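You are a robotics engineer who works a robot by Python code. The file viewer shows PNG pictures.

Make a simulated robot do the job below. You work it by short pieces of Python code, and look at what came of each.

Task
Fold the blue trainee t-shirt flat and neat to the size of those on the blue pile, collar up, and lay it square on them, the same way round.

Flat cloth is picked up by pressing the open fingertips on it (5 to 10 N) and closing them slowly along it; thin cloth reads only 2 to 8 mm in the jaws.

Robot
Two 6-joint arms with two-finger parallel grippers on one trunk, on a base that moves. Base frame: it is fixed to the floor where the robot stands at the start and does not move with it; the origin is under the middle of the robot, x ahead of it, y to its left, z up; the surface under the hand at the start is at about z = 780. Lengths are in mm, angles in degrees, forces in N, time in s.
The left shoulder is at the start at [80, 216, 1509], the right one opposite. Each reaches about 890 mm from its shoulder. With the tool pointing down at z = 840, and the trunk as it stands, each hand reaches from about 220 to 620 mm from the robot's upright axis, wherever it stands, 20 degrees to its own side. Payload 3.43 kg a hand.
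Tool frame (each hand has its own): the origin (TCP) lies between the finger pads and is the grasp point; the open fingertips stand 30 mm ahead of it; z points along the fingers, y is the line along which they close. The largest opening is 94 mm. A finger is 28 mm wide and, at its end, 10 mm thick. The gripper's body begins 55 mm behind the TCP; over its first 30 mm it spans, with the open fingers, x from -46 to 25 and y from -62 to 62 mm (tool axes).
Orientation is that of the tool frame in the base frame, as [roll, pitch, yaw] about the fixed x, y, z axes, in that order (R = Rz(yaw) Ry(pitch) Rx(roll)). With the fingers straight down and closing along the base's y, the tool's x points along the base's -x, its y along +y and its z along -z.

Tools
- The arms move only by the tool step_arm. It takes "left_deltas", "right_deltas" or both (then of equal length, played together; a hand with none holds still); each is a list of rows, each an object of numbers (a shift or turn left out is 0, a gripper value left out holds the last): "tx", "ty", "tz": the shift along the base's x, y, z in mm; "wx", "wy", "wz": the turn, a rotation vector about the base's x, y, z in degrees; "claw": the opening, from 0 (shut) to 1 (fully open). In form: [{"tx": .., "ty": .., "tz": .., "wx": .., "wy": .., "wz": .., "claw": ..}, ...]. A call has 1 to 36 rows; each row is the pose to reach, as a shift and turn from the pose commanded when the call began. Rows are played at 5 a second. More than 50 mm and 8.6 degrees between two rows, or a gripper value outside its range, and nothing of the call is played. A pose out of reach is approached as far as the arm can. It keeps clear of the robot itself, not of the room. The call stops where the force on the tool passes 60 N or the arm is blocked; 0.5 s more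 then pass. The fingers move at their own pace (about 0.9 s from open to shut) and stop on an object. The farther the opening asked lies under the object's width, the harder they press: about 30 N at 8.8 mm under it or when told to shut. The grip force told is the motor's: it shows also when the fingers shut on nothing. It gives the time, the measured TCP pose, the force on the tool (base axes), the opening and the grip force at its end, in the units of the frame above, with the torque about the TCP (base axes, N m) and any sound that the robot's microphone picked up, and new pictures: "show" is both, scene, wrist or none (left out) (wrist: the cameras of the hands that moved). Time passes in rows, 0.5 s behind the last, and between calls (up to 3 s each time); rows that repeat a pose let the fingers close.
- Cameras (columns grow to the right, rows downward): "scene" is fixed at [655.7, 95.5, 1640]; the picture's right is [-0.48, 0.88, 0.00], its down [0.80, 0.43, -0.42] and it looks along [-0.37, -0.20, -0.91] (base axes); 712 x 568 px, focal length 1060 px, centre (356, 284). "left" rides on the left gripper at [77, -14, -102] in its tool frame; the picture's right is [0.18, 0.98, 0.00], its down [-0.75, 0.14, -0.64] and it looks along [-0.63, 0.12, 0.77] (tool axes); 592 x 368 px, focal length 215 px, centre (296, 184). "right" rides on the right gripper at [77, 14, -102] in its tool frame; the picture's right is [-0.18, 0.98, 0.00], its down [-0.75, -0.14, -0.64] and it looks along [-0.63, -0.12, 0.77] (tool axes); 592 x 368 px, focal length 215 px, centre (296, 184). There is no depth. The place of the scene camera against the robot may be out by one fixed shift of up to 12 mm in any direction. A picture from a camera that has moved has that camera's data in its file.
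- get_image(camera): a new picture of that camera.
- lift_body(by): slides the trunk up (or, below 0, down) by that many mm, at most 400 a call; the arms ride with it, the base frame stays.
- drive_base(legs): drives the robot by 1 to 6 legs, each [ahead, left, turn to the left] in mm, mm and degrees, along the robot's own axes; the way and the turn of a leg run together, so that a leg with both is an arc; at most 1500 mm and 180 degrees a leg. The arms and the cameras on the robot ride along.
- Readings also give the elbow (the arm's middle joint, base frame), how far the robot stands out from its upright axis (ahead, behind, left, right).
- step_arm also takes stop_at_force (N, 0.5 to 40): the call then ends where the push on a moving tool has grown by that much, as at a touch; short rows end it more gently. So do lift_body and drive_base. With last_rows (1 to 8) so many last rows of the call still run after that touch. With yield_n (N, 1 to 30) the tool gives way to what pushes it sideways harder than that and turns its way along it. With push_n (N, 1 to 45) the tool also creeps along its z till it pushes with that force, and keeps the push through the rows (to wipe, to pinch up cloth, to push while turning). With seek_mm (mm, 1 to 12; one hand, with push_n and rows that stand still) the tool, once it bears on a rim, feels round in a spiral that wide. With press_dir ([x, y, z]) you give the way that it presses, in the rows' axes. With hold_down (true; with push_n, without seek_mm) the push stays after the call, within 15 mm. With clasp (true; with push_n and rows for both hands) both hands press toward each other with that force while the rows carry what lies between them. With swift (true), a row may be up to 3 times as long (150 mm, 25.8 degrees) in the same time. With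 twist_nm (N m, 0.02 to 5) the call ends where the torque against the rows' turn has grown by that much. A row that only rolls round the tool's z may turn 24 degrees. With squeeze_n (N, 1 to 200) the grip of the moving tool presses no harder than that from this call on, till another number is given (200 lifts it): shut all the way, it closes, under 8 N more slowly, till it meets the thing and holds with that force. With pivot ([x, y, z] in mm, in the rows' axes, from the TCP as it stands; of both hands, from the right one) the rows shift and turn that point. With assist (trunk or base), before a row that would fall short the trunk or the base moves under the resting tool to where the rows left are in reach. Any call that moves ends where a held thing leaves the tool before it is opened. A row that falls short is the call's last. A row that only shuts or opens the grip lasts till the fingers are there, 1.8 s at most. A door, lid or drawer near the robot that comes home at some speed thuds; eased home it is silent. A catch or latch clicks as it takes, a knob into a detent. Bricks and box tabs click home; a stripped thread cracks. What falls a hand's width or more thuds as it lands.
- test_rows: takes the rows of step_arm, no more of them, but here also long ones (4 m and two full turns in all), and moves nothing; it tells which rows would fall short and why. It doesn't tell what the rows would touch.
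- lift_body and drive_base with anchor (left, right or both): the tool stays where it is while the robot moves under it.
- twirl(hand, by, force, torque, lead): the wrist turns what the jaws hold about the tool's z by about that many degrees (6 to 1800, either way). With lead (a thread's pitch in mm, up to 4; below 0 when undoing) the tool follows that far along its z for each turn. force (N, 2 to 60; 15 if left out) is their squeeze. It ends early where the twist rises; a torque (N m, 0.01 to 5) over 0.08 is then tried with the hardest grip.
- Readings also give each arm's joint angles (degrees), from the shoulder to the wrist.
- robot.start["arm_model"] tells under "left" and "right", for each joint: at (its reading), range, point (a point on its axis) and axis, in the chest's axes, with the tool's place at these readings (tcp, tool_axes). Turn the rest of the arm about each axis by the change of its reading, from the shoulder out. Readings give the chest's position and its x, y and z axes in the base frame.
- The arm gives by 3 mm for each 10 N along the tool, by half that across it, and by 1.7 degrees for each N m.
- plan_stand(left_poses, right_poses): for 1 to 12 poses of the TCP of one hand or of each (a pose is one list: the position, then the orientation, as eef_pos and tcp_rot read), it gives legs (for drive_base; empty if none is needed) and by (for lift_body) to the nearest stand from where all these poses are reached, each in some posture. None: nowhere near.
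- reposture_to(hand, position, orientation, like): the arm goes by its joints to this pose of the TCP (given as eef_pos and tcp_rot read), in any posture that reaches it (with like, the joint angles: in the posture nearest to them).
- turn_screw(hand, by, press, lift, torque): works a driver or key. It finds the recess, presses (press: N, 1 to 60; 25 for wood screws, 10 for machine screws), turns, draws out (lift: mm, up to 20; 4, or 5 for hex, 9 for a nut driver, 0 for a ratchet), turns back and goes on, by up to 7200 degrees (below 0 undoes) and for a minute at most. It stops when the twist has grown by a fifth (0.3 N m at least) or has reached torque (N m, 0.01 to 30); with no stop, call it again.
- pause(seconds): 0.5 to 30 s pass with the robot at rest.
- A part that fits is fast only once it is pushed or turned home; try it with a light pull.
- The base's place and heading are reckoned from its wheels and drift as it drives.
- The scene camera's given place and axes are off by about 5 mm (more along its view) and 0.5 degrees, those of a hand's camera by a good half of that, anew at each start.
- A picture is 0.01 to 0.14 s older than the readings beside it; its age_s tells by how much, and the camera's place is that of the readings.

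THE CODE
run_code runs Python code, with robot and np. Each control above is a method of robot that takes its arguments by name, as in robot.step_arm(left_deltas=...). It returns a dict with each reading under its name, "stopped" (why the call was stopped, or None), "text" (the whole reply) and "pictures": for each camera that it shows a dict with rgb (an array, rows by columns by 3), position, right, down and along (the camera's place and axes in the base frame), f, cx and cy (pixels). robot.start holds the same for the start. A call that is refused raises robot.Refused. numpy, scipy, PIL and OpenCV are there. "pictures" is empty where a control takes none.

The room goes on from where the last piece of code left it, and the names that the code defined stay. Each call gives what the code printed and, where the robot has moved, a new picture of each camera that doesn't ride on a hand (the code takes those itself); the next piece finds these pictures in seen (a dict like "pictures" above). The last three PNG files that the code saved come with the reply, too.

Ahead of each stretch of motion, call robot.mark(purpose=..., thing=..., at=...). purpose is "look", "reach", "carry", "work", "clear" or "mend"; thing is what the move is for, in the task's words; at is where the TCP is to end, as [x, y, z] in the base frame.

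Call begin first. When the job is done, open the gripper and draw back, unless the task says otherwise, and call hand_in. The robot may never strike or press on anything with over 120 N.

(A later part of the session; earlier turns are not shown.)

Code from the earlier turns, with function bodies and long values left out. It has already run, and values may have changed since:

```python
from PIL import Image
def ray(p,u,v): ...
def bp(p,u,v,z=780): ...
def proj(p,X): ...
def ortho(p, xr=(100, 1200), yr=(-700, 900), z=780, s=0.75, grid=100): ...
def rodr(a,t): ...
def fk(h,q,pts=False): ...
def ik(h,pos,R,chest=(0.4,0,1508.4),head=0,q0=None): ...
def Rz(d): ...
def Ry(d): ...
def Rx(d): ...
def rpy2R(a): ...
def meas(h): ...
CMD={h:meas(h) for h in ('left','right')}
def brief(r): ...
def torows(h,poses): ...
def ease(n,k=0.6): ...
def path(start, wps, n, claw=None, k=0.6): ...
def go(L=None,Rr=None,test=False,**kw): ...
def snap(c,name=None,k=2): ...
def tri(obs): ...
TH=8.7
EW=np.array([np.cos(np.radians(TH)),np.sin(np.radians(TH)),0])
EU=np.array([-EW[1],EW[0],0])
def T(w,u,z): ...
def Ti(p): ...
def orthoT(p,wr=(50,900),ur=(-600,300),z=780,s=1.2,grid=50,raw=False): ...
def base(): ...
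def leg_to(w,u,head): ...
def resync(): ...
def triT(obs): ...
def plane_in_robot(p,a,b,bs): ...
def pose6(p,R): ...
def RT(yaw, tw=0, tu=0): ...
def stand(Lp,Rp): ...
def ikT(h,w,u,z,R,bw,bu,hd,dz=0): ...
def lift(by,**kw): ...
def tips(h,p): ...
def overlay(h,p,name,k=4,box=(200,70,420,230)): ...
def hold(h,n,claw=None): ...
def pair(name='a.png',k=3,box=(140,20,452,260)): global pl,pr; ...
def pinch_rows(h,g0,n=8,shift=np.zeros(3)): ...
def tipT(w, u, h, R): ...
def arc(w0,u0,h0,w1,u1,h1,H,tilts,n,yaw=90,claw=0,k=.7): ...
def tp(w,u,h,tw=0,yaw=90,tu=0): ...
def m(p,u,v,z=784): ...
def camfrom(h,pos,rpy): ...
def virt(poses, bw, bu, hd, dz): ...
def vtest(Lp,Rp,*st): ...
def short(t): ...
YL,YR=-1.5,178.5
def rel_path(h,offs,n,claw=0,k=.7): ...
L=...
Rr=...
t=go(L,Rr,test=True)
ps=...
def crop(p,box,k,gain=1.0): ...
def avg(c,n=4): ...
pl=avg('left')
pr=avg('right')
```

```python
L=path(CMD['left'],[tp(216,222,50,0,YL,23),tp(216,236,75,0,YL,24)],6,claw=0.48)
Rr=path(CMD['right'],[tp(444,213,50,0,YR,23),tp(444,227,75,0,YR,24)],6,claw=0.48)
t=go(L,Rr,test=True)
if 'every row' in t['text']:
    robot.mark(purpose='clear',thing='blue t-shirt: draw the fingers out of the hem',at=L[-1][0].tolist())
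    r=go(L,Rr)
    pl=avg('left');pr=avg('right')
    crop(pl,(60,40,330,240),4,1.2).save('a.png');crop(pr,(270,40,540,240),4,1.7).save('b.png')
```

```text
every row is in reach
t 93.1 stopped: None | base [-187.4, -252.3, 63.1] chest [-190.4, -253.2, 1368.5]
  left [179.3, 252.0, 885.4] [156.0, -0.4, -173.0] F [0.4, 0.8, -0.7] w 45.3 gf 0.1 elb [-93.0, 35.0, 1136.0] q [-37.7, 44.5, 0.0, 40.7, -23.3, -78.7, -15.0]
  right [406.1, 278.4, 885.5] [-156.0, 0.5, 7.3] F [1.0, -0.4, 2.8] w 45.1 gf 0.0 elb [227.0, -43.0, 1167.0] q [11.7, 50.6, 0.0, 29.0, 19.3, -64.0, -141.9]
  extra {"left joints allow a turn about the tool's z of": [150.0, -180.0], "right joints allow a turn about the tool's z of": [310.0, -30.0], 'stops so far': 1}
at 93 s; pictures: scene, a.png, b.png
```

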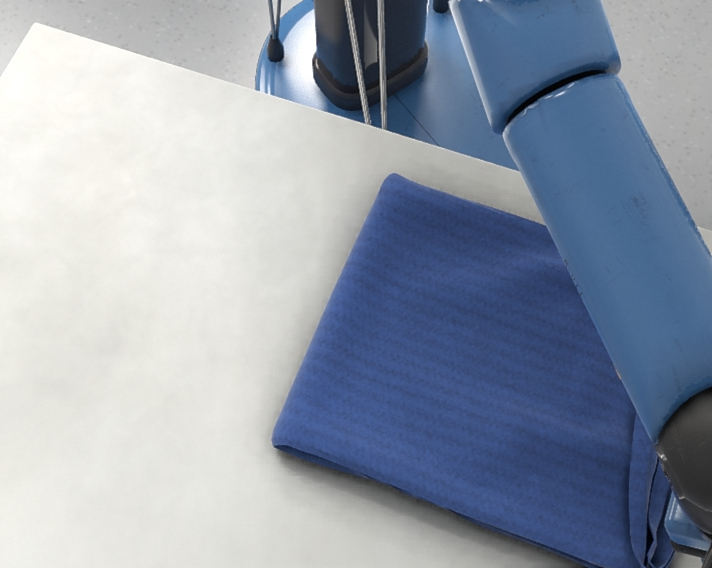

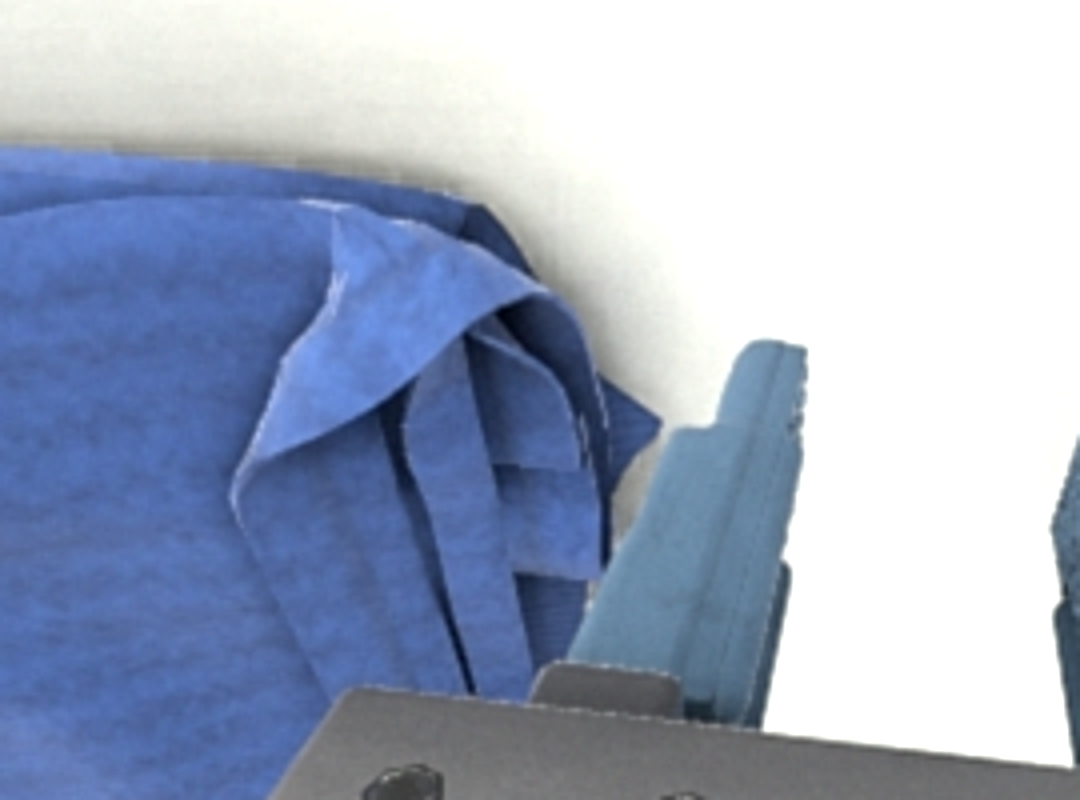

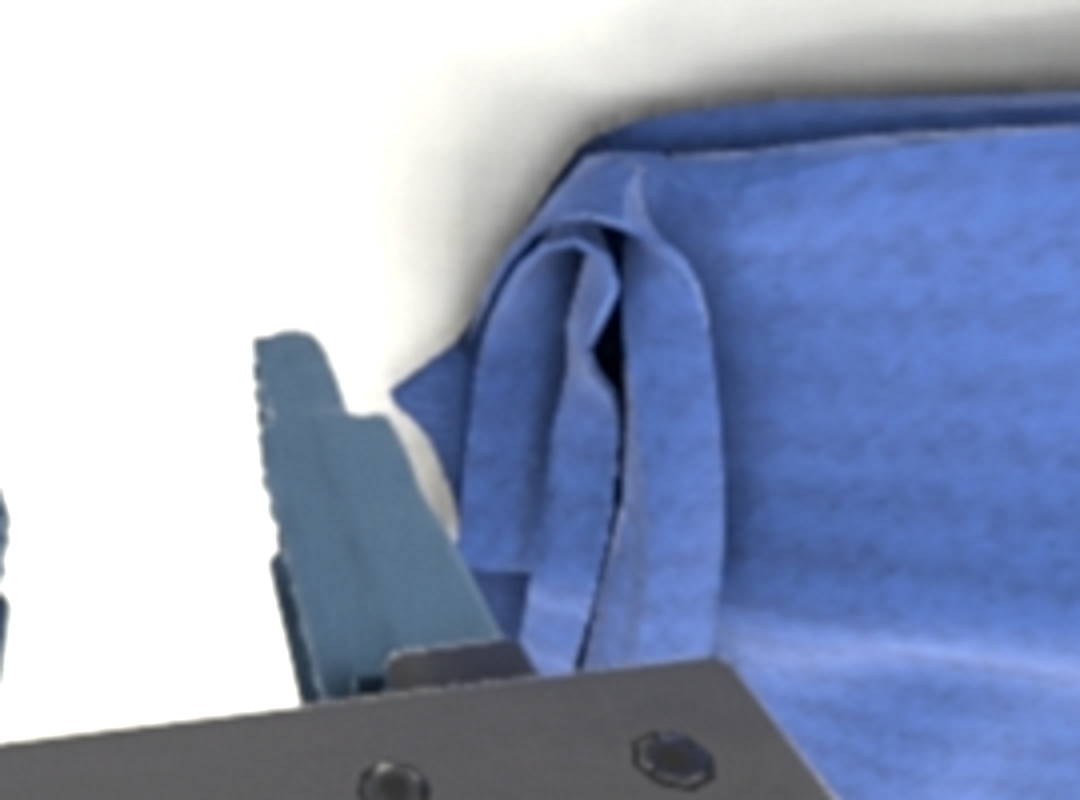

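```python
def mc(p,box,k,x,y,z): return Ti(bp(p,box[0]+x/k,box[1]+y/k,z))
bl=(60,40,330,240);br=(270,40,540,240)
print('L free edge',[mc(pl,bl,4,x,y,812) for x,y in [(335,215),(285,360),(232,495),(330,695)]],'crease',[mc(pl,bl,4,x,y,800) for x,y in [(465,335),(530,660)]],'flap edge',mc(pl,bl,4,600,575,800),'bottom corner',mc(pl,bl,4,483,205,788))
print('R free edge',[mc(pr,br,4,x,y,812) for x,y in [(640,190),(705,290),(722,480),(716,655)]],'crease',[mc(pr,br,4,x,y,800) for x,y in [(555,400),(525,620)]],'flap edge',mc(pr,br,4,460,565,800),'bottom corner',mc(pr,br,4,590,150,788))
robot.mark(purpose='mend',thing='blue t-shirt: turned-back hem',at=T(245,85,830).tolist())
r=robot.drive_base(legs=[leg_to(-62,-190,TH+65)],anchor='both'); brief(r); resync()
print('base',Ti([*base()[:2],0]),base()[2]-TH,Ti(meas('left')[0]),Ti(meas('right')[0]))
pl=avg('left');pr=avg('right')
crop(pl,(0,0,592,260),2,1.1).save('a.png');crop(pr,(0,0,592,260),2,1.5).save('b.png')
```

```text
L free edge [array([195. , 145.4, 812. ]), array([218.9, 132.3, 812. ]), array([244.3, 117.4, 812. ]), array([298.3, 118.4, 812. ])] crease [array([221.4, 158.9, 800. ]), array([310.4, 157.6, 800. ])] flap edge [285.6 176.9 800. ] bottom corner [201.4 165.8 788. ]
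R free edge [array([463.4, 146.9, 812. ]), array([446.6, 135.2, 812. ]), array([409.5, 125.6, 812. ]), array([364.4, 117.7, 812. ])] crease [array([418.6, 154.8, 800. ]), array([356.4, 155. , 800. ])] flap edge [372.2 170.7 800. ] bottom corner [462.6 154.4 788. ]
t 97.2 stopped: None | base [-39.3, -196.8, 73.7] chest [-39.7, -196.7, 1368.5]
  left [175.7, 254.2, 885.3] [156.0, -0.6, -172.6] F [-0.2, 0.9, -0.5] w 45.3 gf 0.0 elb [-89.0, 16.0, 1039.0] q [-44.3, 19.3, 0.0, 83.5, -22.4, -93.6, -25.3]
  right [401.8, 279.9, 885.3] [-155.9, 0.4, 7.6] F [1.8, -0.5, 1.6] w 45.1 gf 0.0 elb [253.0, -75.1, 1026.0] q [14.3, 14.0, 0.0, 91.1, 15.0, -86.1, -126.7]
  extra {'stops so far': 1}
base [ -68.6 -188.6    0. ] 65.0 [212.1 224.7 885.3] [439.5 215.9 885.3]
at 97 s; pictures: scene, a.png, b.png
```

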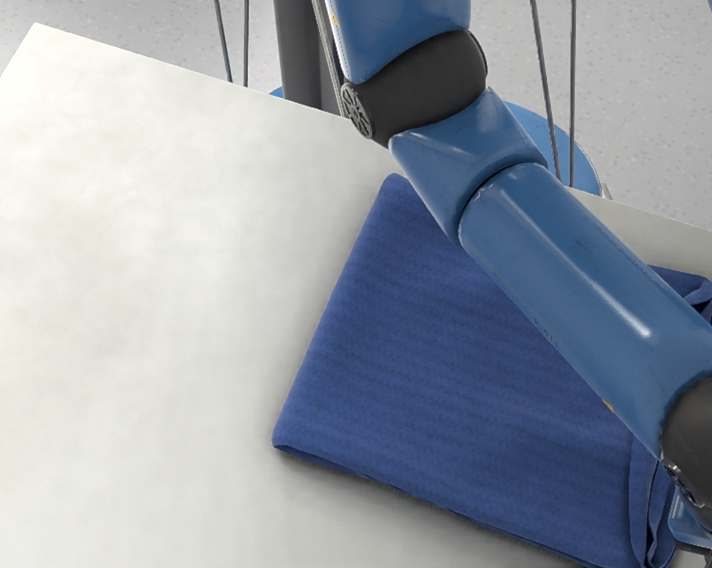

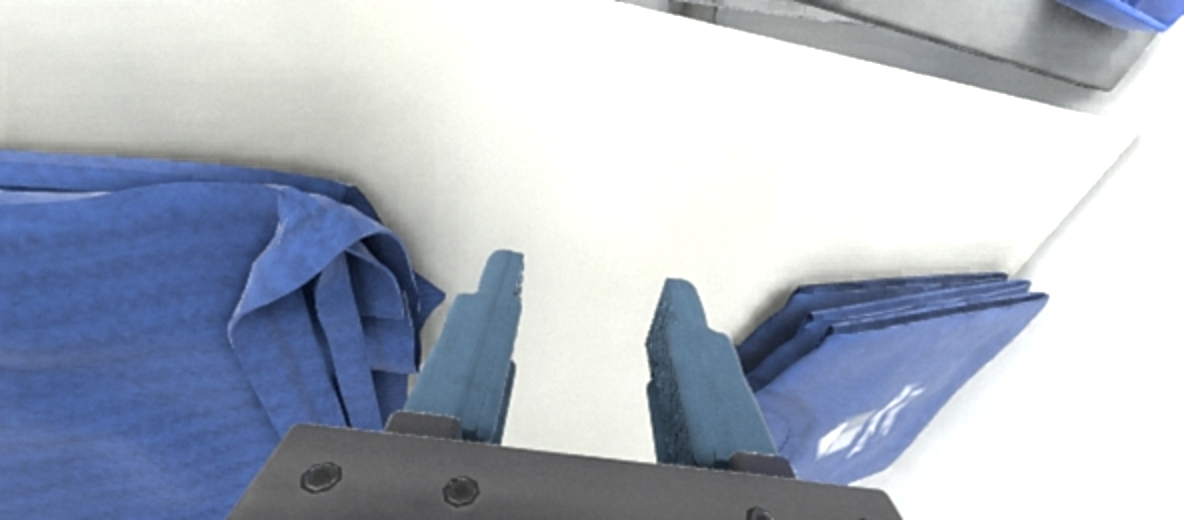

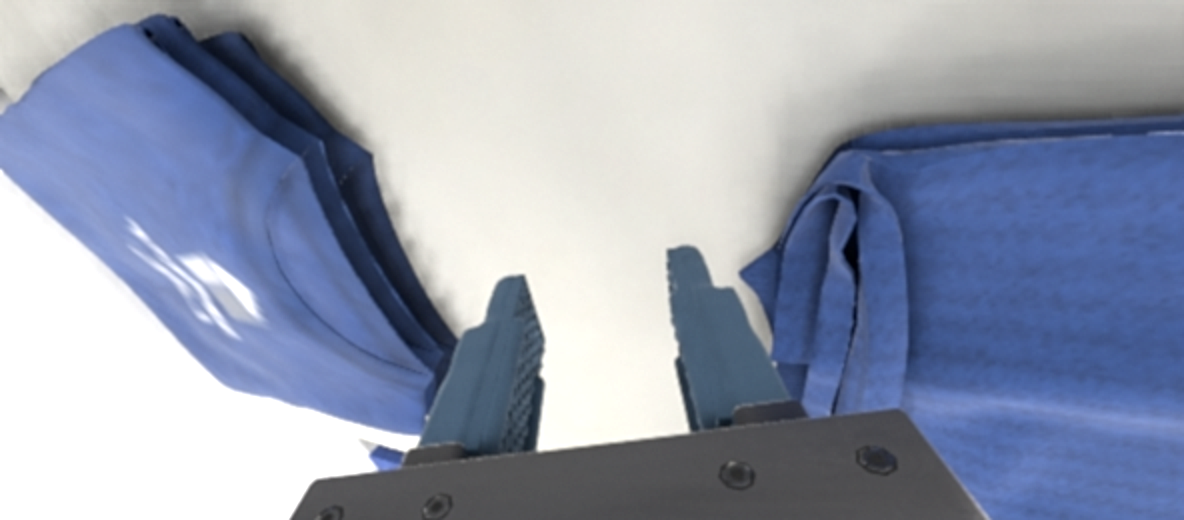

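```python
L=path(CMD['left'],[tp(232,140,68,0,YL,8),tp(243,92,40,0,YL,0),tp(243,92,13,0,YL,0)],11,claw=0.0)
Rr=path(CMD['right'],[tp(424,135,68,0,YR,8),tp(412,92,40,0,YR,0),tp(412,92,13,0,YR,0)],11,claw=0.0)
L+=path(L[-1][:2],[tp(244,178,13,0,YL),tp(244,198,16,0,YL),tp(236,205,60,0,YL)],13,claw=0.0)
Rr+=path(Rr[-1][:2],[tp(413,172,13,0,YR),tp(413,192,16,0,YR),tp(422,199,60,0,YR)],13,claw=0.0)
t=go(L,Rr,test=True)
if 'every row' in t['text']:
    robot.mark(purpose='mend',thing='blue t-shirt: stroke the hem flat',at=L[-1][0].tolist())
    r=go(L,Rr)
    pl=avg('left');pr=avg('right')
    crop(pl,(60,20,400,240),4,1.1).save('a.png');crop(pr,(200,20,540,240),4,1.5).save('b.png')
```

```text
every row is in reach
t 102.5 stopped: None | base [-39.3, -196.8, 73.7] chest [-39.4, -196.8, 1368.4]
  left [202.3, 237.8, 872.2] [179.9, 0.1, -172.7] F [0.7, 0.3, -0.6] w 0.0 gf 23.7 elb [-60.0, 55.0, 1064.0] q [-38.7, 27.4, 0.0, 71.7, 0.0, -99.0, -27.6]
  right [387.0, 260.1, 872.4] [-179.9, -0.2, 7.3] F [0.0, -1.1, 0.2] w 0.0 gf 22.3 elb [257.0, -31.0, 1044.0] q [7.6, 21.0, 0.0, 81.8, -0.1, -102.6, -121.4]
  extra {"left joints allow a turn about the tool's z of": [140.0, -200.0], "right joints allow a turn about the tool's z of": [290.0, -50.0], 'stops so far': 1}
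at 102 s; pictures: scene, a.png, b.png
```

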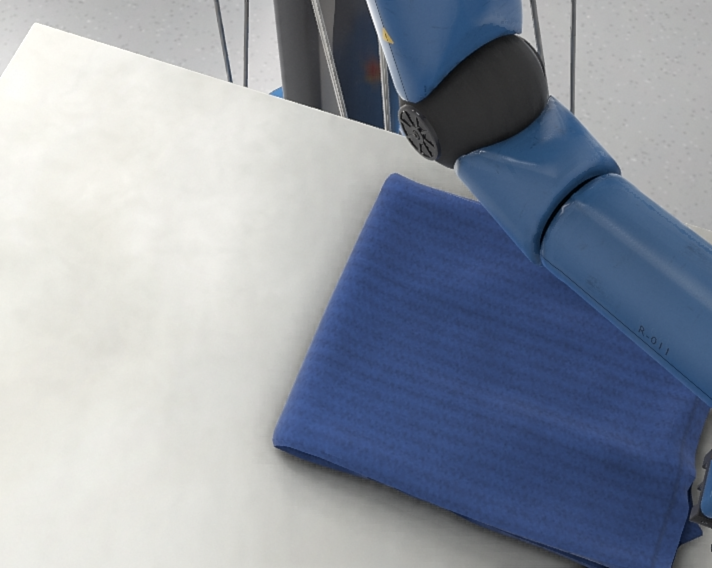

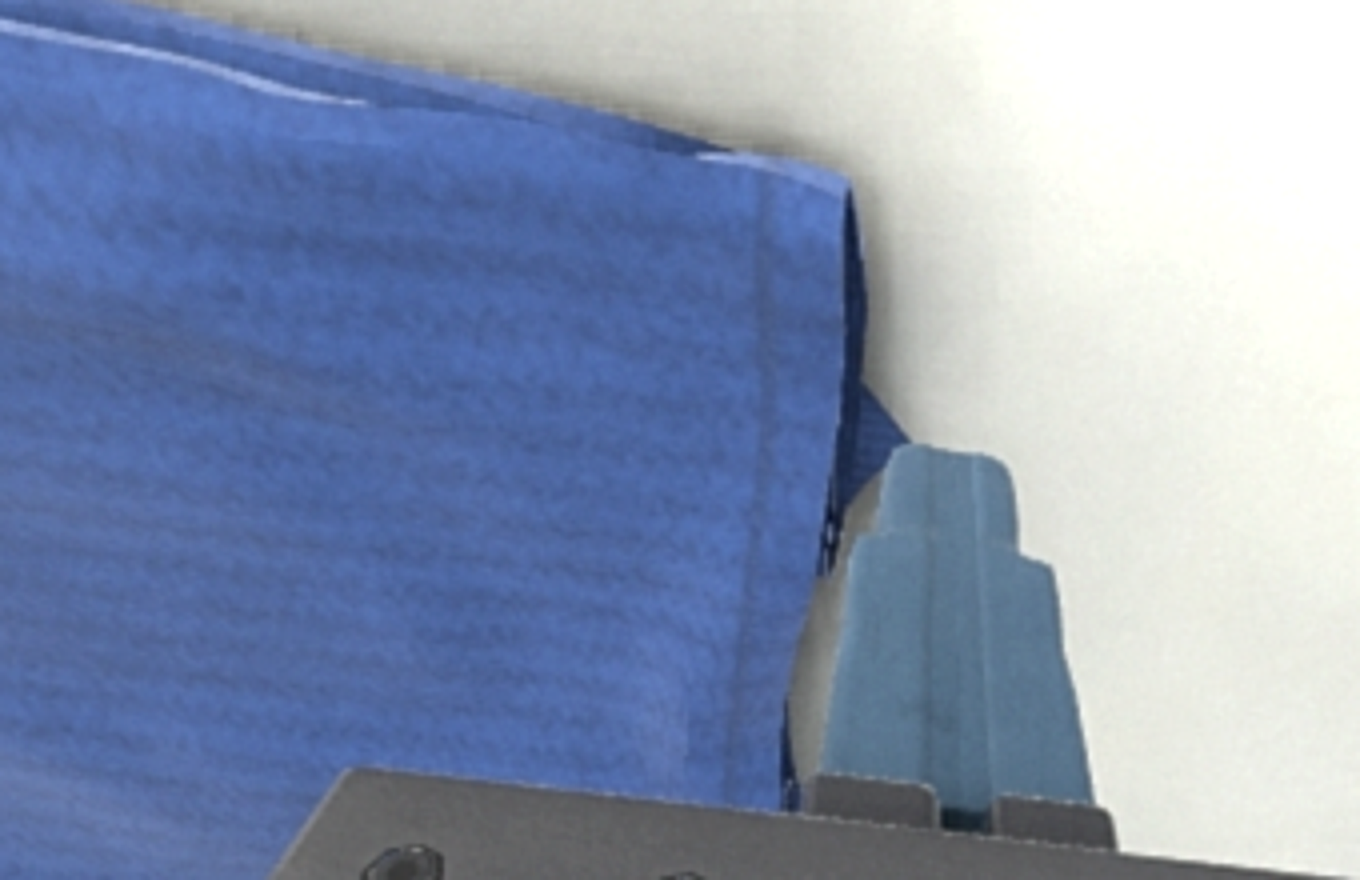

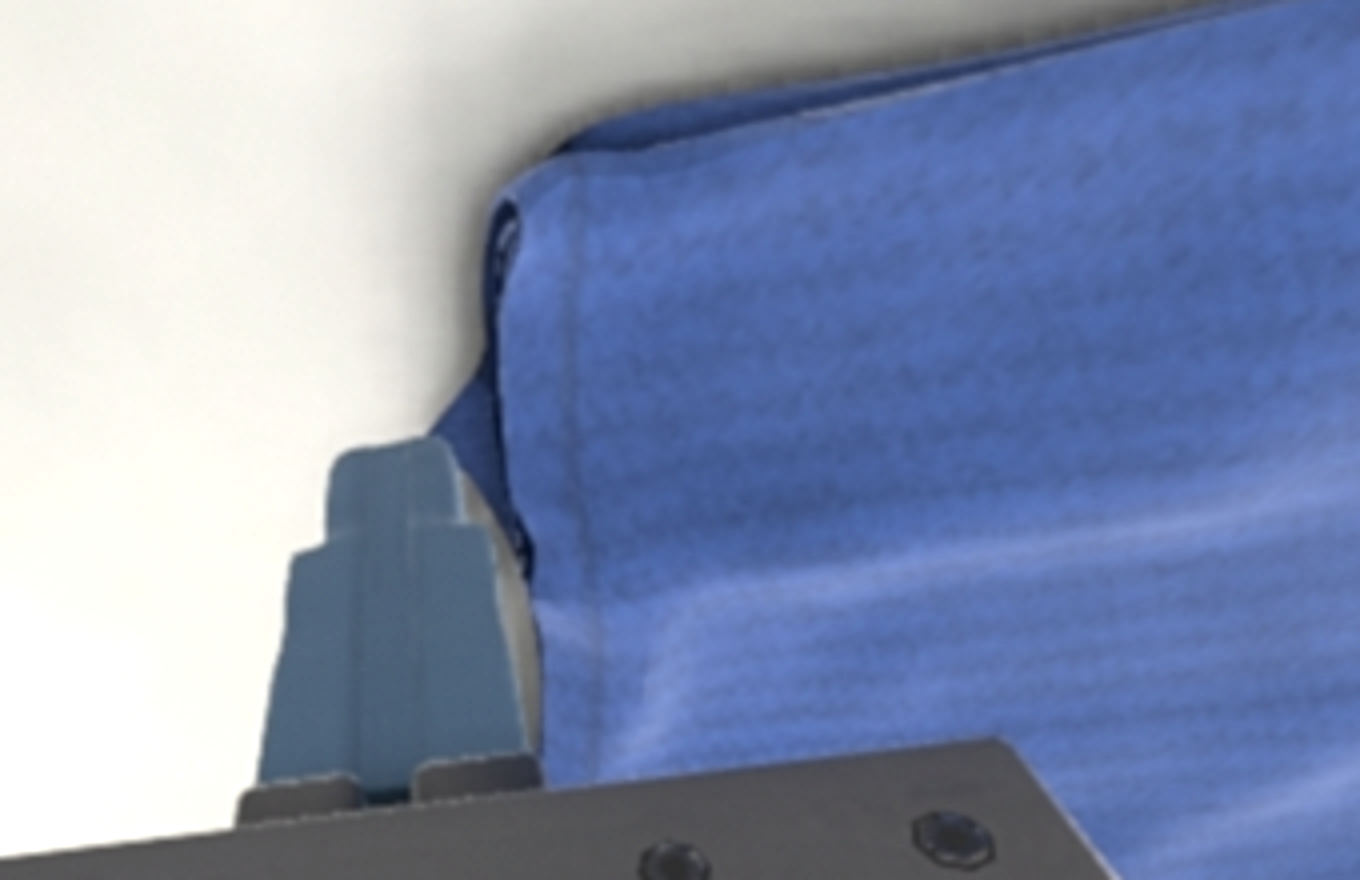

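```python
bl=(60,20,400,240);br=(200,20,540,240)
print('L corner',mc(pl,bl,4,850,180,797),'hem',mc(pl,bl,4,838,400,802),mc(pl,bl,4,780,780,802),'flap hem',mc(pl,bl,4,866,320,795),'neck',mc(pl,bl,4,915,447,785),'side',mc(pl,bl,4,450,78,788),mc(pl,bl,4,200,10,788))
print('R corner',mc(pr,br,4,497,195,797),'hem',mc(pr,br,4,500,400,802),mc(pr,br,4,540,720,802),'flap hem',mc(pr,br,4,483,300,795),'neck',mc(pr,br,4,425,440,785),'side',mc(pr,br,4,700,100,788),mc(pr,br,4,1100,25,788),'sh corner',mc(pr,br,4,585,130,786))
PL3,PR3=pl,pr
crop(pl,(380,90,592,300),5,1.1).save('a.png');crop(pr,(0,0,212,260),5,1.3).save('b.png')
```

```text
L corner [195.6 179.4 797. ] hem [235.9 180.9 802. ] [356.6 173.2 802. ] flap hem [221.  184.8 795. ] neck [252.3 199.  785. ] side [192.5 106.  788. ] [189.   65.3 788. ]
R corner [458.6 168.6 797. ] hem [421.1 173.2 802. ] [326.1 173.9 802. ] flap hem [439.7 173.7 795. ] neck [407.3 191.1 785. ] side [464.4 129.5 788. ] [461.2  61.2 788. ] sh corner [463.7 150.1 786. ]
at 102 s; pictures: a.png, b.png
```

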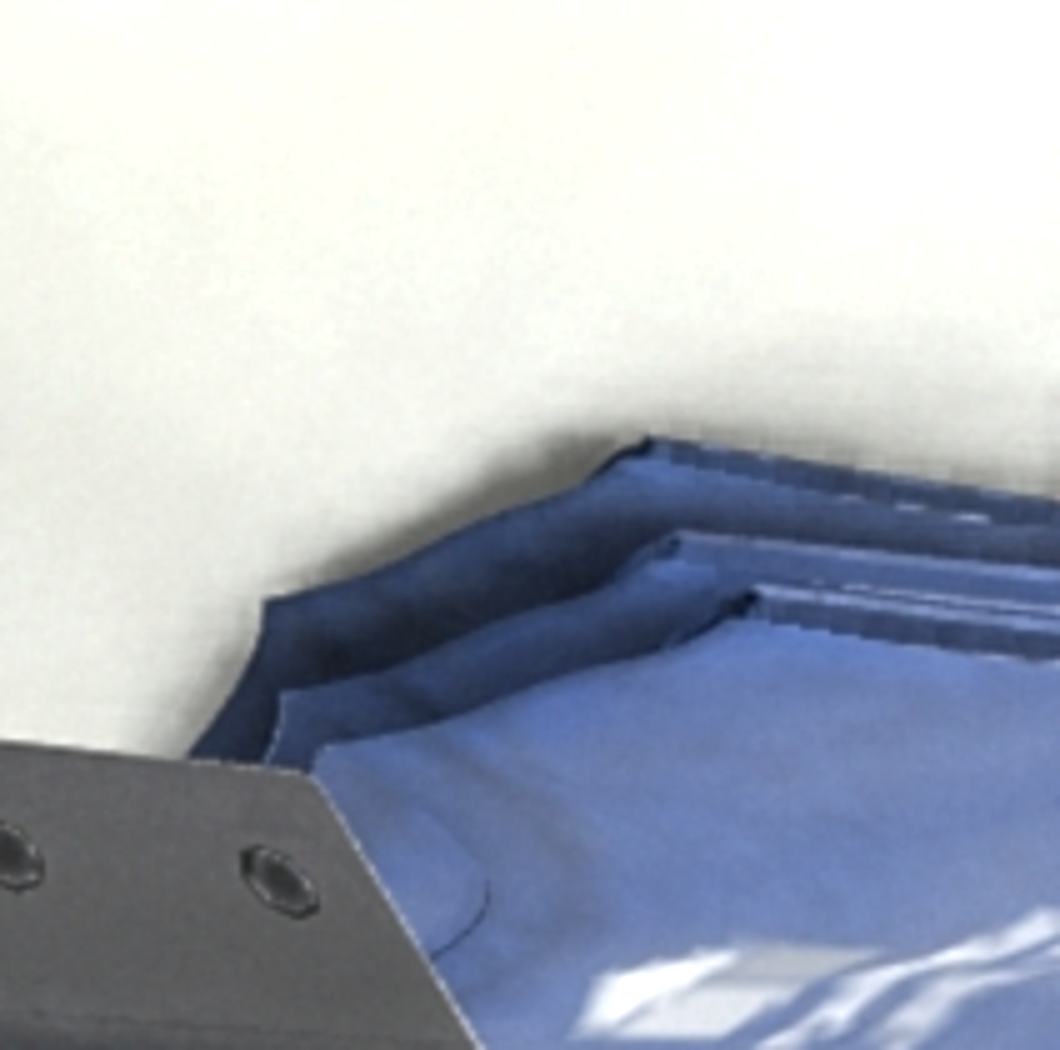

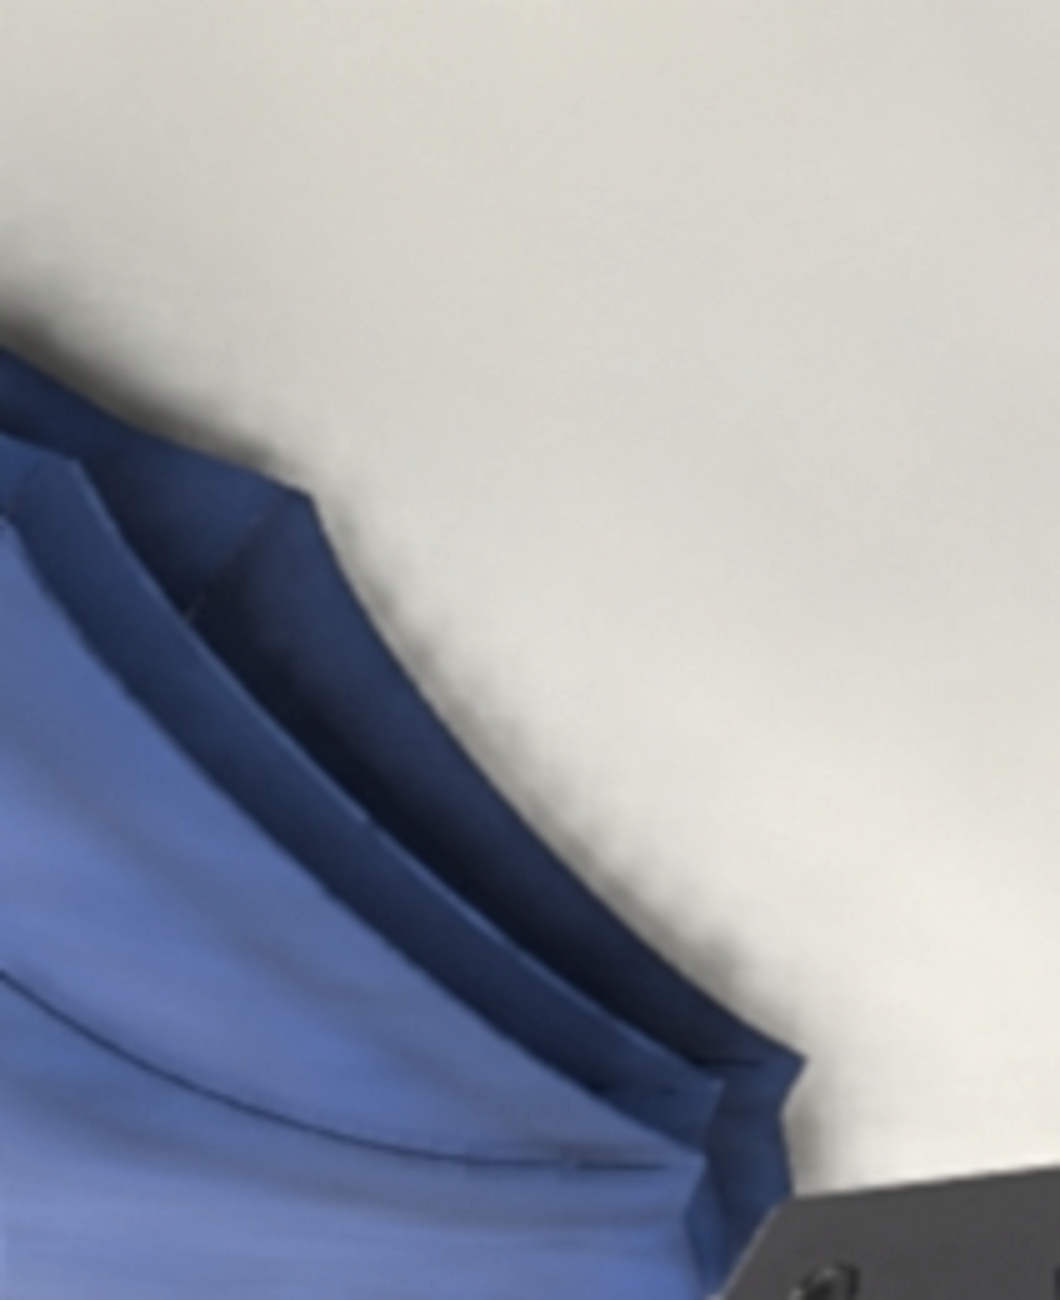

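```python
X,e=tri([(pl,380+327/5,90+745/5),(pr,705/5,1157/5)]); print('top neck near',Ti(X),e)
X,e=tri([(pl,380+263/5,90+600/5),(pr,805/5,1058/5)]); print('bottom neck near',Ti(X),e)
print('top sh near',[Ti(bp(pl,380+755/5,90+592/5,z)) for z in (820,826,832)],'bottom sh near',Ti(bp(pl,380+650/5,90+437/5,785)))
print('top neck far',[Ti(bp(pr,5/5,520/5,z)) for z in (820,826,832)],'bottom neck far',Ti(bp(pr,310/5,495/5,786)))
seqA=[(115,100,4),(135,190,18),(185,290,34),(260,362,45)]
print('A',short(vtest([tp(222,u,h,0,YL,t) for u,h,t in seqA],[tp(435,u-6,h,0,YR,t) for u,h,t in seqA],-68,-189,65,-55)))
seqB=[(540,200,30),(540,362,45),(660,362,48),(772,355,52),(765,320,50),(700,262,45),(600,165,36),(510,85,25),(505,75,0),(420,65,0)]
print('B',short(vtest([tp(303,u,h,0,0,t) for u,h,t in seqB],[tp(516,u,h,0,180,t) for u,h,t in seqB],-62,90,65,-55)))
for u,h,t in seqB:
    a,b=tp(303,u,h,0,0,t),tp(516,u,h,0,180,t)
    print(u,h,t,ikT('left',*Ti(a[0]),a[1],-62,90,65,-55),ikT('right',*Ti(b[0]),b[1],-62,90,65,-55))
```

```text
top neck near [340.6 397.8 821.4] [0.9, 0.9]
bottom neck near [332.7 397.7 782.8] [0.2, 0.2]
top sh near [array([280.8, 457.3, 820. ]), array([276.1, 446.9, 826. ]), array([271.3, 436.5, 832. ])] bottom sh near [268.2 451.7 785. ]
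top neck far [array([489.5, 400. , 820. ]), array([489.8, 391.6, 826. ]), array([490.2, 383.1, 832. ])] bottom neck far [479.9 391.9 786. ]
A every row is in reach
B every row is in reach
540 200 30 ([-47, 34, 0, 65, -28, -89, -20], 0) ([20, 24, 0, 82, 21, -84, -133], 0)
540 362 45 ([-52, 37, 0, 83, -45, -102, -30], 0) ([24, 26, 0, 103, 32, -94, -126], 0)
660 362 48 ([-41, 42, 0, 72, -43, -90, -33], 0) ([15, 36, 0, 82, 29, -79, -125], 0)
772 355 52 ([-33, 51, 0, 51, -44, -73, -30], 0) ([9, 51, 0, 51, 31, -59, -130], 0)
765 320 50 ([-33, 50, 0, 47, -43, -71, -27], 0) ([9, 50, 0, 47, 31, -57, -132], 0)
700 262 45 ([-37, 44, 0, 52, -40, -75, -24], 0) ([12, 40, 0, 59, 28, -63, -132], 0)
600 165 36 ([-43, 38, 0, 49, -34, -75, -16], 0) ([17, 28, 0, 66, 25, -68, -136], 0)
510 85 25 ([-48, 37, 0, 40, -25, -71, -10], 0) ([21, 22, 0, 65, 19, -70, -139], 0)
505 75 0 ([-39, 52, 0, 12, 0, -65, -26], 2) ([14, 38, 0, 41, 0, -79, -129], 0)
420 65 0 ([-47, 38, 0, 39, 0, -77, -18], 0) ([20, 23, 0, 64, 0, -87, -135], 0)
at 102 s; pictures: scene
```

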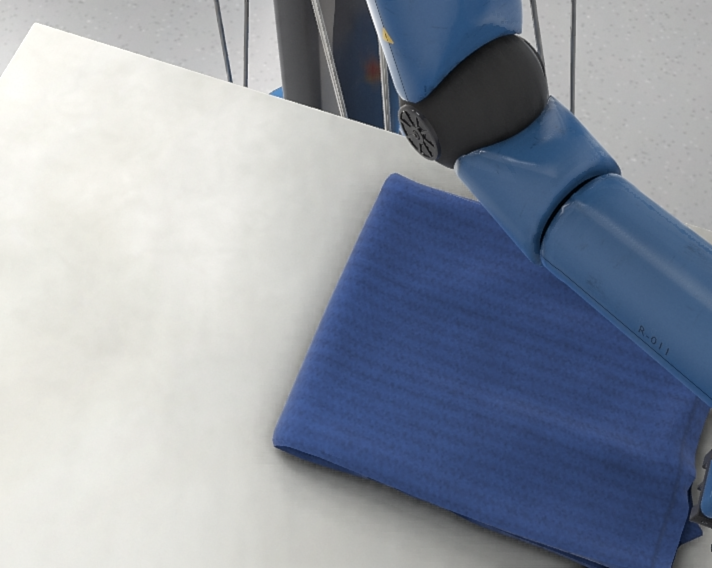

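```python
for dz_ in (-140,-105):
    seqA=[(125,50,2),(160,130,14),(215,220,30),(275,305,45),(325,365,55)]
    print(dz_,'A',short(vtest([tp(222,u,h,0,YL,t) for u,h,t in seqA],[tp(435,u-6,h,0,YR,t) for u,h,t in seqA],-68,-189,65,dz_)))
    for u,h,t in seqA:
        a,b=tp(222,u,h,0,0,t),tp(435,u,h,0,180,t)
        print('  ',u,h,t,ikT('left',*Ti(a[0]),a[1],-68,-189,65,dz_),ikT('right',*Ti(b[0]),b[1],-68,-189,65,dz_))
    for u,h,t in [(775,355,52),(700,262,45),(600,165,36),(510,85,25),(560,70,0),(540,70,0)]:
        a,b=tp(303,u,h,0,0,t),tp(516,u,h,0,180,t)
        print('  B',u,h,t,ikT('left',*Ti(a[0]),a[1],-62,90,65,dz_),ikT('right',*Ti(b[0]),b[1],-62,90,65,dz_))
```

```text
-140 A every row is in reach
   125 50 2 ([-47, 19, 0, 82, -2, -101, -18], 0) ([15, 12, 0, 93, 1, -103, -130], 0)
   160 130 14 ([-49, 21, 0, 93, -14, -110, -21], 0) ([16, 13, 0, 105, 10, -107, -128], 0)
   215 220 30 ([-50, 25, 0, 100, -32, -113, -31], 0) ([17, 17, 0, 112, 20, -105, -122], 0)
   275 305 45 ([-48, 29, 0, 102, -46, -109, -41], 0) ([16, 23, 0, 114, 28, -98, -117], 0)
   325 365 55 ([-46, 33, 0, 102, -52, -102, -47], 0) ([14, 28, 0, 111, 31, -91, -114], 0)
  B 775 355 52 ([-32, 55, 0, 58, -42, -81, -38], 0) ([9, 55, 0, 58, 28, -69, -123], 0)
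  B 700 262 45 ([-37, 46, 0, 64, -39, -85, -33], 0) ([12, 42, 0, 70, 26, -75, -125], 0)
  B 600 165 36 ([-43, 37, 0, 66, -33, -88, -25], 0) ([17, 30, 0, 79, 23, -81, -130], 0)
  B 510 85 25 ([-48, 33, 0, 62, -24, -88, -17], 0) ([21, 22, 0, 81, 18, -85, -135], 0)
  B 560 70 0 ([-35, 49, 0, 35, 0, -84, -30], 0) ([11, 46, 0, 41, 0, -87, -126], 0)
  B 540 70 0 ([-36, 46, 0, 41, 0, -87, -29], 0) ([12, 41, 0, 50, 0, -91, -127], 0)
-105 A every row is in reach
   125 50 2 ([-47, 19, 0, 76, -2, -95, -18], 0) ([15, 11, 0, 88, 1, -97, -130], 0)
   160 130 14 ([-49, 20, 0, 89, -14, -104, -20], 0) ([16, 11, 0, 101, 9, -101, -129], 0)
   215 220 30 ([-50, 23, 0, 97, -30, -108, -28], 0) ([17, 14, 0, 109, 20, -100, -124], 0)
   275 305 45 ([-48, 26, 0, 100, -45, -105, -37], 0) ([16, 19, 0, 112, 28, -93, -120], 0)
   325 365 55 ([-46, 30, 0, 100, -52, -99, -43], 0) ([14, 24, 0, 110, 31, -87, -117], 0)
  B 775 355 52 ([-32, 53, 0, 55, -43, -78, -35], 0) ([9, 53, 0, 55, 29, -65, -126], 0)
  B 700 262 45 ([-37, 44, 0, 60, -39, -81, -30], 0) ([12, 41, 0, 66, 27, -70, -128], 0)
  B 600 165 36 ([-43, 37, 0, 60, -33, -83, -22], 0) ([17, 29, 0, 74, 24, -76, -132], 0)
  B 510 85 25 ([-48, 34, 0, 55, -24, -82, -15], 0) ([21, 21, 0, 75, 18, -79, -136], 0)
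  B 560 70 0 ([-35, 57, 0, 12, 0, -69, -30], 2) ([11, 50, 0, 27, 0, -76, -126], 0)
  B 540 70 0 ([-36, 49, 0, 28, 0, -77, -29], 0) ([12, 43, 0, 40, 0, -83, -127], 0)
at 102 s; pictures: scene
```

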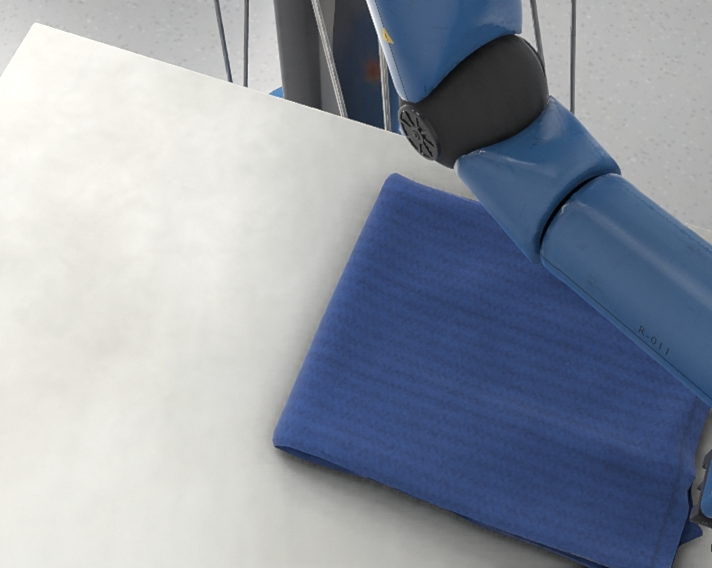

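```python
L=path(CMD['left'],[tp(225,150,52,0,YL),tp(221,138,35,0,YL),tp(221,138,16,0,YL)],8,claw=0.6)
Rr=path(CMD['right'],[tp(432,144,52,0,YR),tp(435,132,35,0,YR),tp(435,132,16,0,YR)],8,claw=0.6)
t=go(L,Rr,test=True)
if 'every row' in t['text']:
    robot.mark(purpose='reach',thing='folded blue t-shirt, both shoulder corners',at=T(221,138,821).tolist())
    r=go(L,Rr)
    r=go(hold('left',6),hold('right',6),push_n=8)
    pair()
    print(Ti(meas('left')[0]),Ti(meas('right')[0]))
```

```text
every row is in reach
t 104.6 stopped: None | base [-39.3, -196.8, 73.7] chest [-39.3, -196.9, 1368.5]
  left [198.2, 169.3, 829.0] [-180.0, 0.0, -172.7] F [-0.1, 0.9, -1.0] w 56.8 gf 0.1 elb [-83.0, 17.0, 1041.0] q [-45.1, 20.2, 0.0, 75.1, 0.0, -95.3, -21.2]
  right [410.3, 196.5, 828.7] [179.9, 0.0, 7.3] F [-0.4, -0.3, 0.2] w 56.3 gf 0.0 elb [249.0, -79.0, 1024.0] q [13.8, 13.0, 0.0, 85.4, 0.0, -98.5, -127.6]
  extra {"left joints allow a turn about the tool's z of": [150.0, -190.0], "right joints allow a turn about the tool's z of": [300.0, -40.0], 'stops so far': 1}
t 106.1 stopped: None | base [-39.3, -196.8, 73.7] chest [-40.5, -198.1, 1368.6]
  left [198.2, 169.6, 818.5] [-179.8, 0.2, -172.7] F [-1.8, 0.9, 8.1] w 56.8 gf 0.1 elb [-82.0, 18.0, 1042.0] q [-45.0, 20.5, 0.0, 72.8, 0.3, -93.2, -21.4]
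  right [410.1, 196.4, 819.3] [179.9, -0.2, 7.4] F [0.2, -0.4, 6.9] w 56.3 gf 0.0 elb [249.0, -79.0, 1024.0] q [13.8, 13.1, 0.0, 83.5, -0.2, -96.6, -127.5]
  extra {'left_mean force': [-0.52, 0.64, 3.36], 'right_mean force': [0.38, -0.13, 2.56], "left joints allow a turn about the tool's z of": [150.0, -190.0], "right joints allow a turn about the tool's z of": [300.0, -40.0], 'stops so far': 1}
  (cmd reset to measured) left
  (cmd reset to measured) right
[221.6 137.7 818.5] [435.1 132.1 819.3]
at 106 s; pictures: scene, a.png
```

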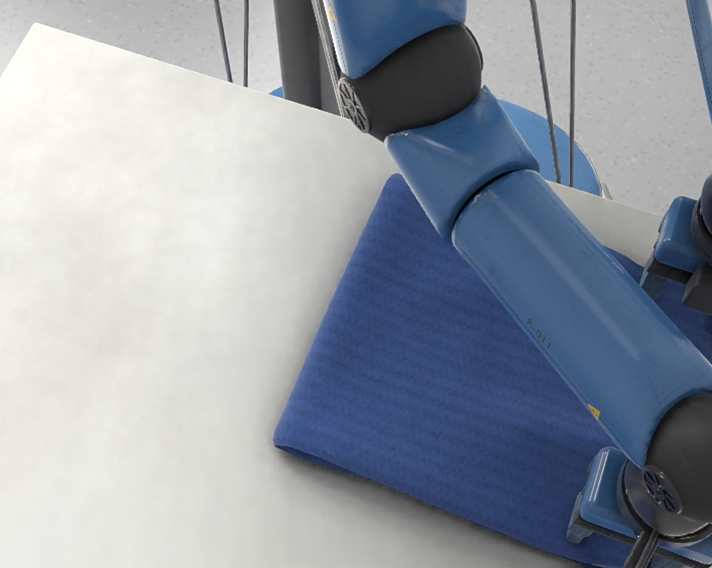

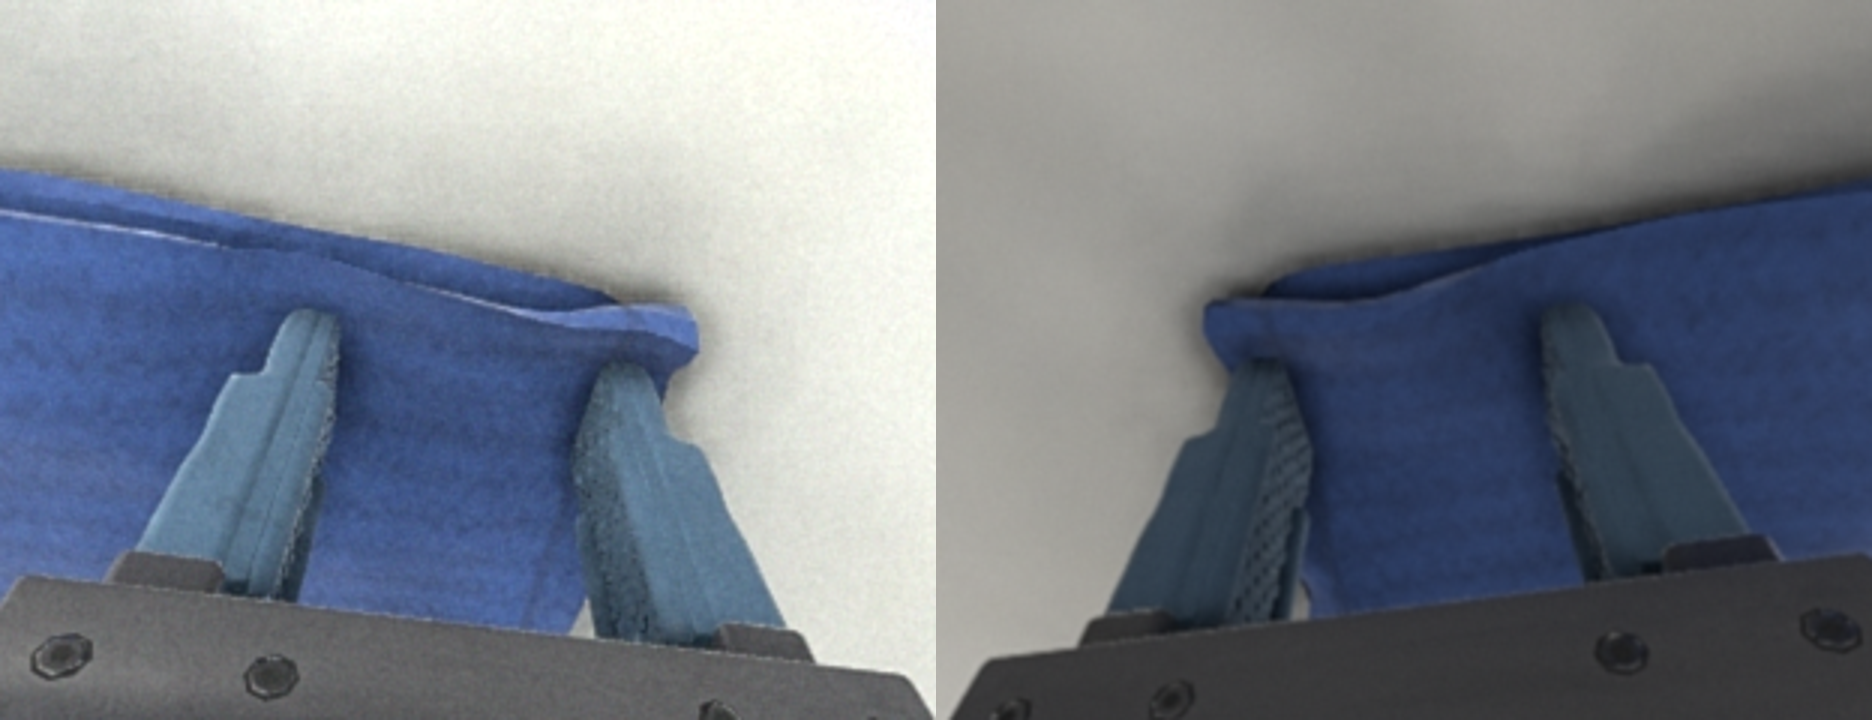

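```python
def pinch2(h,g0,n,shift,gend=20):
    p,R=CMD[h]; R2=rodr(EW,np.radians(-1.3))@R
    rows=[(p,R2,None)]*2
    rows+=[(p+shift*(i+1)/(n+1),R2,(g0+(gend-g0)*(i+1)/n)/94) for i in range(n)]
    rows+=[(p+shift,R2,0.0)]*3
    return rows
r=go(pinch2('left',56.5,7,-19*EU),pinch2('right',56.5,7,-19*EU),push_n=9)
pl=avg('left');pr=avg('right')
crop(pl,(160,70,400,230),4,1.2).save('a.png');crop(pr,(200,70,440,230),4,1.7).save('b.png')
print(Ti(meas('left')[0]),Ti(meas('right')[0]))
```

```text
t 109.2 stopped: None | base [-39.3, -196.8, 73.7] chest [-40.8, -197.8, 1368.5]
  left [201.1, 150.9, 818.9] [-179.0, 0.5, -172.7] F [-0.3, 3.4, 7.8] w 4.2 gf 29.7 elb [-85.0, 11.0, 1039.0] q [-46.8, 19.4, 0.0, 74.5, 1.1, -93.8, -19.4]
  right [412.5, 178.7, 819.4] [179.1, -0.1, 7.2] F [-0.4, 1.1, 9.5] w 7.7 gf 16.9 elb [246.0, -90.0, 1020.0] q [15.1, 11.2, 0.0, 86.0, -0.6, -98.0, -128.8]
  extra {'left_mean force': [-0.93, 3.19, 8.46], 'right_mean force': [-0.76, 1.39, 8.95], "left joints allow a turn about the tool's z of": [150.0, -190.0], "right joints allow a turn about the tool's z of": [300.0, -40.0], 'stops so far': 1}
  (cmd reset to measured) left
  (cmd reset to measured) right
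[221.6 118.7 818.9] [434.8 114.2 819.4]
at 109 s; pictures: scene, a.png, b.png
```

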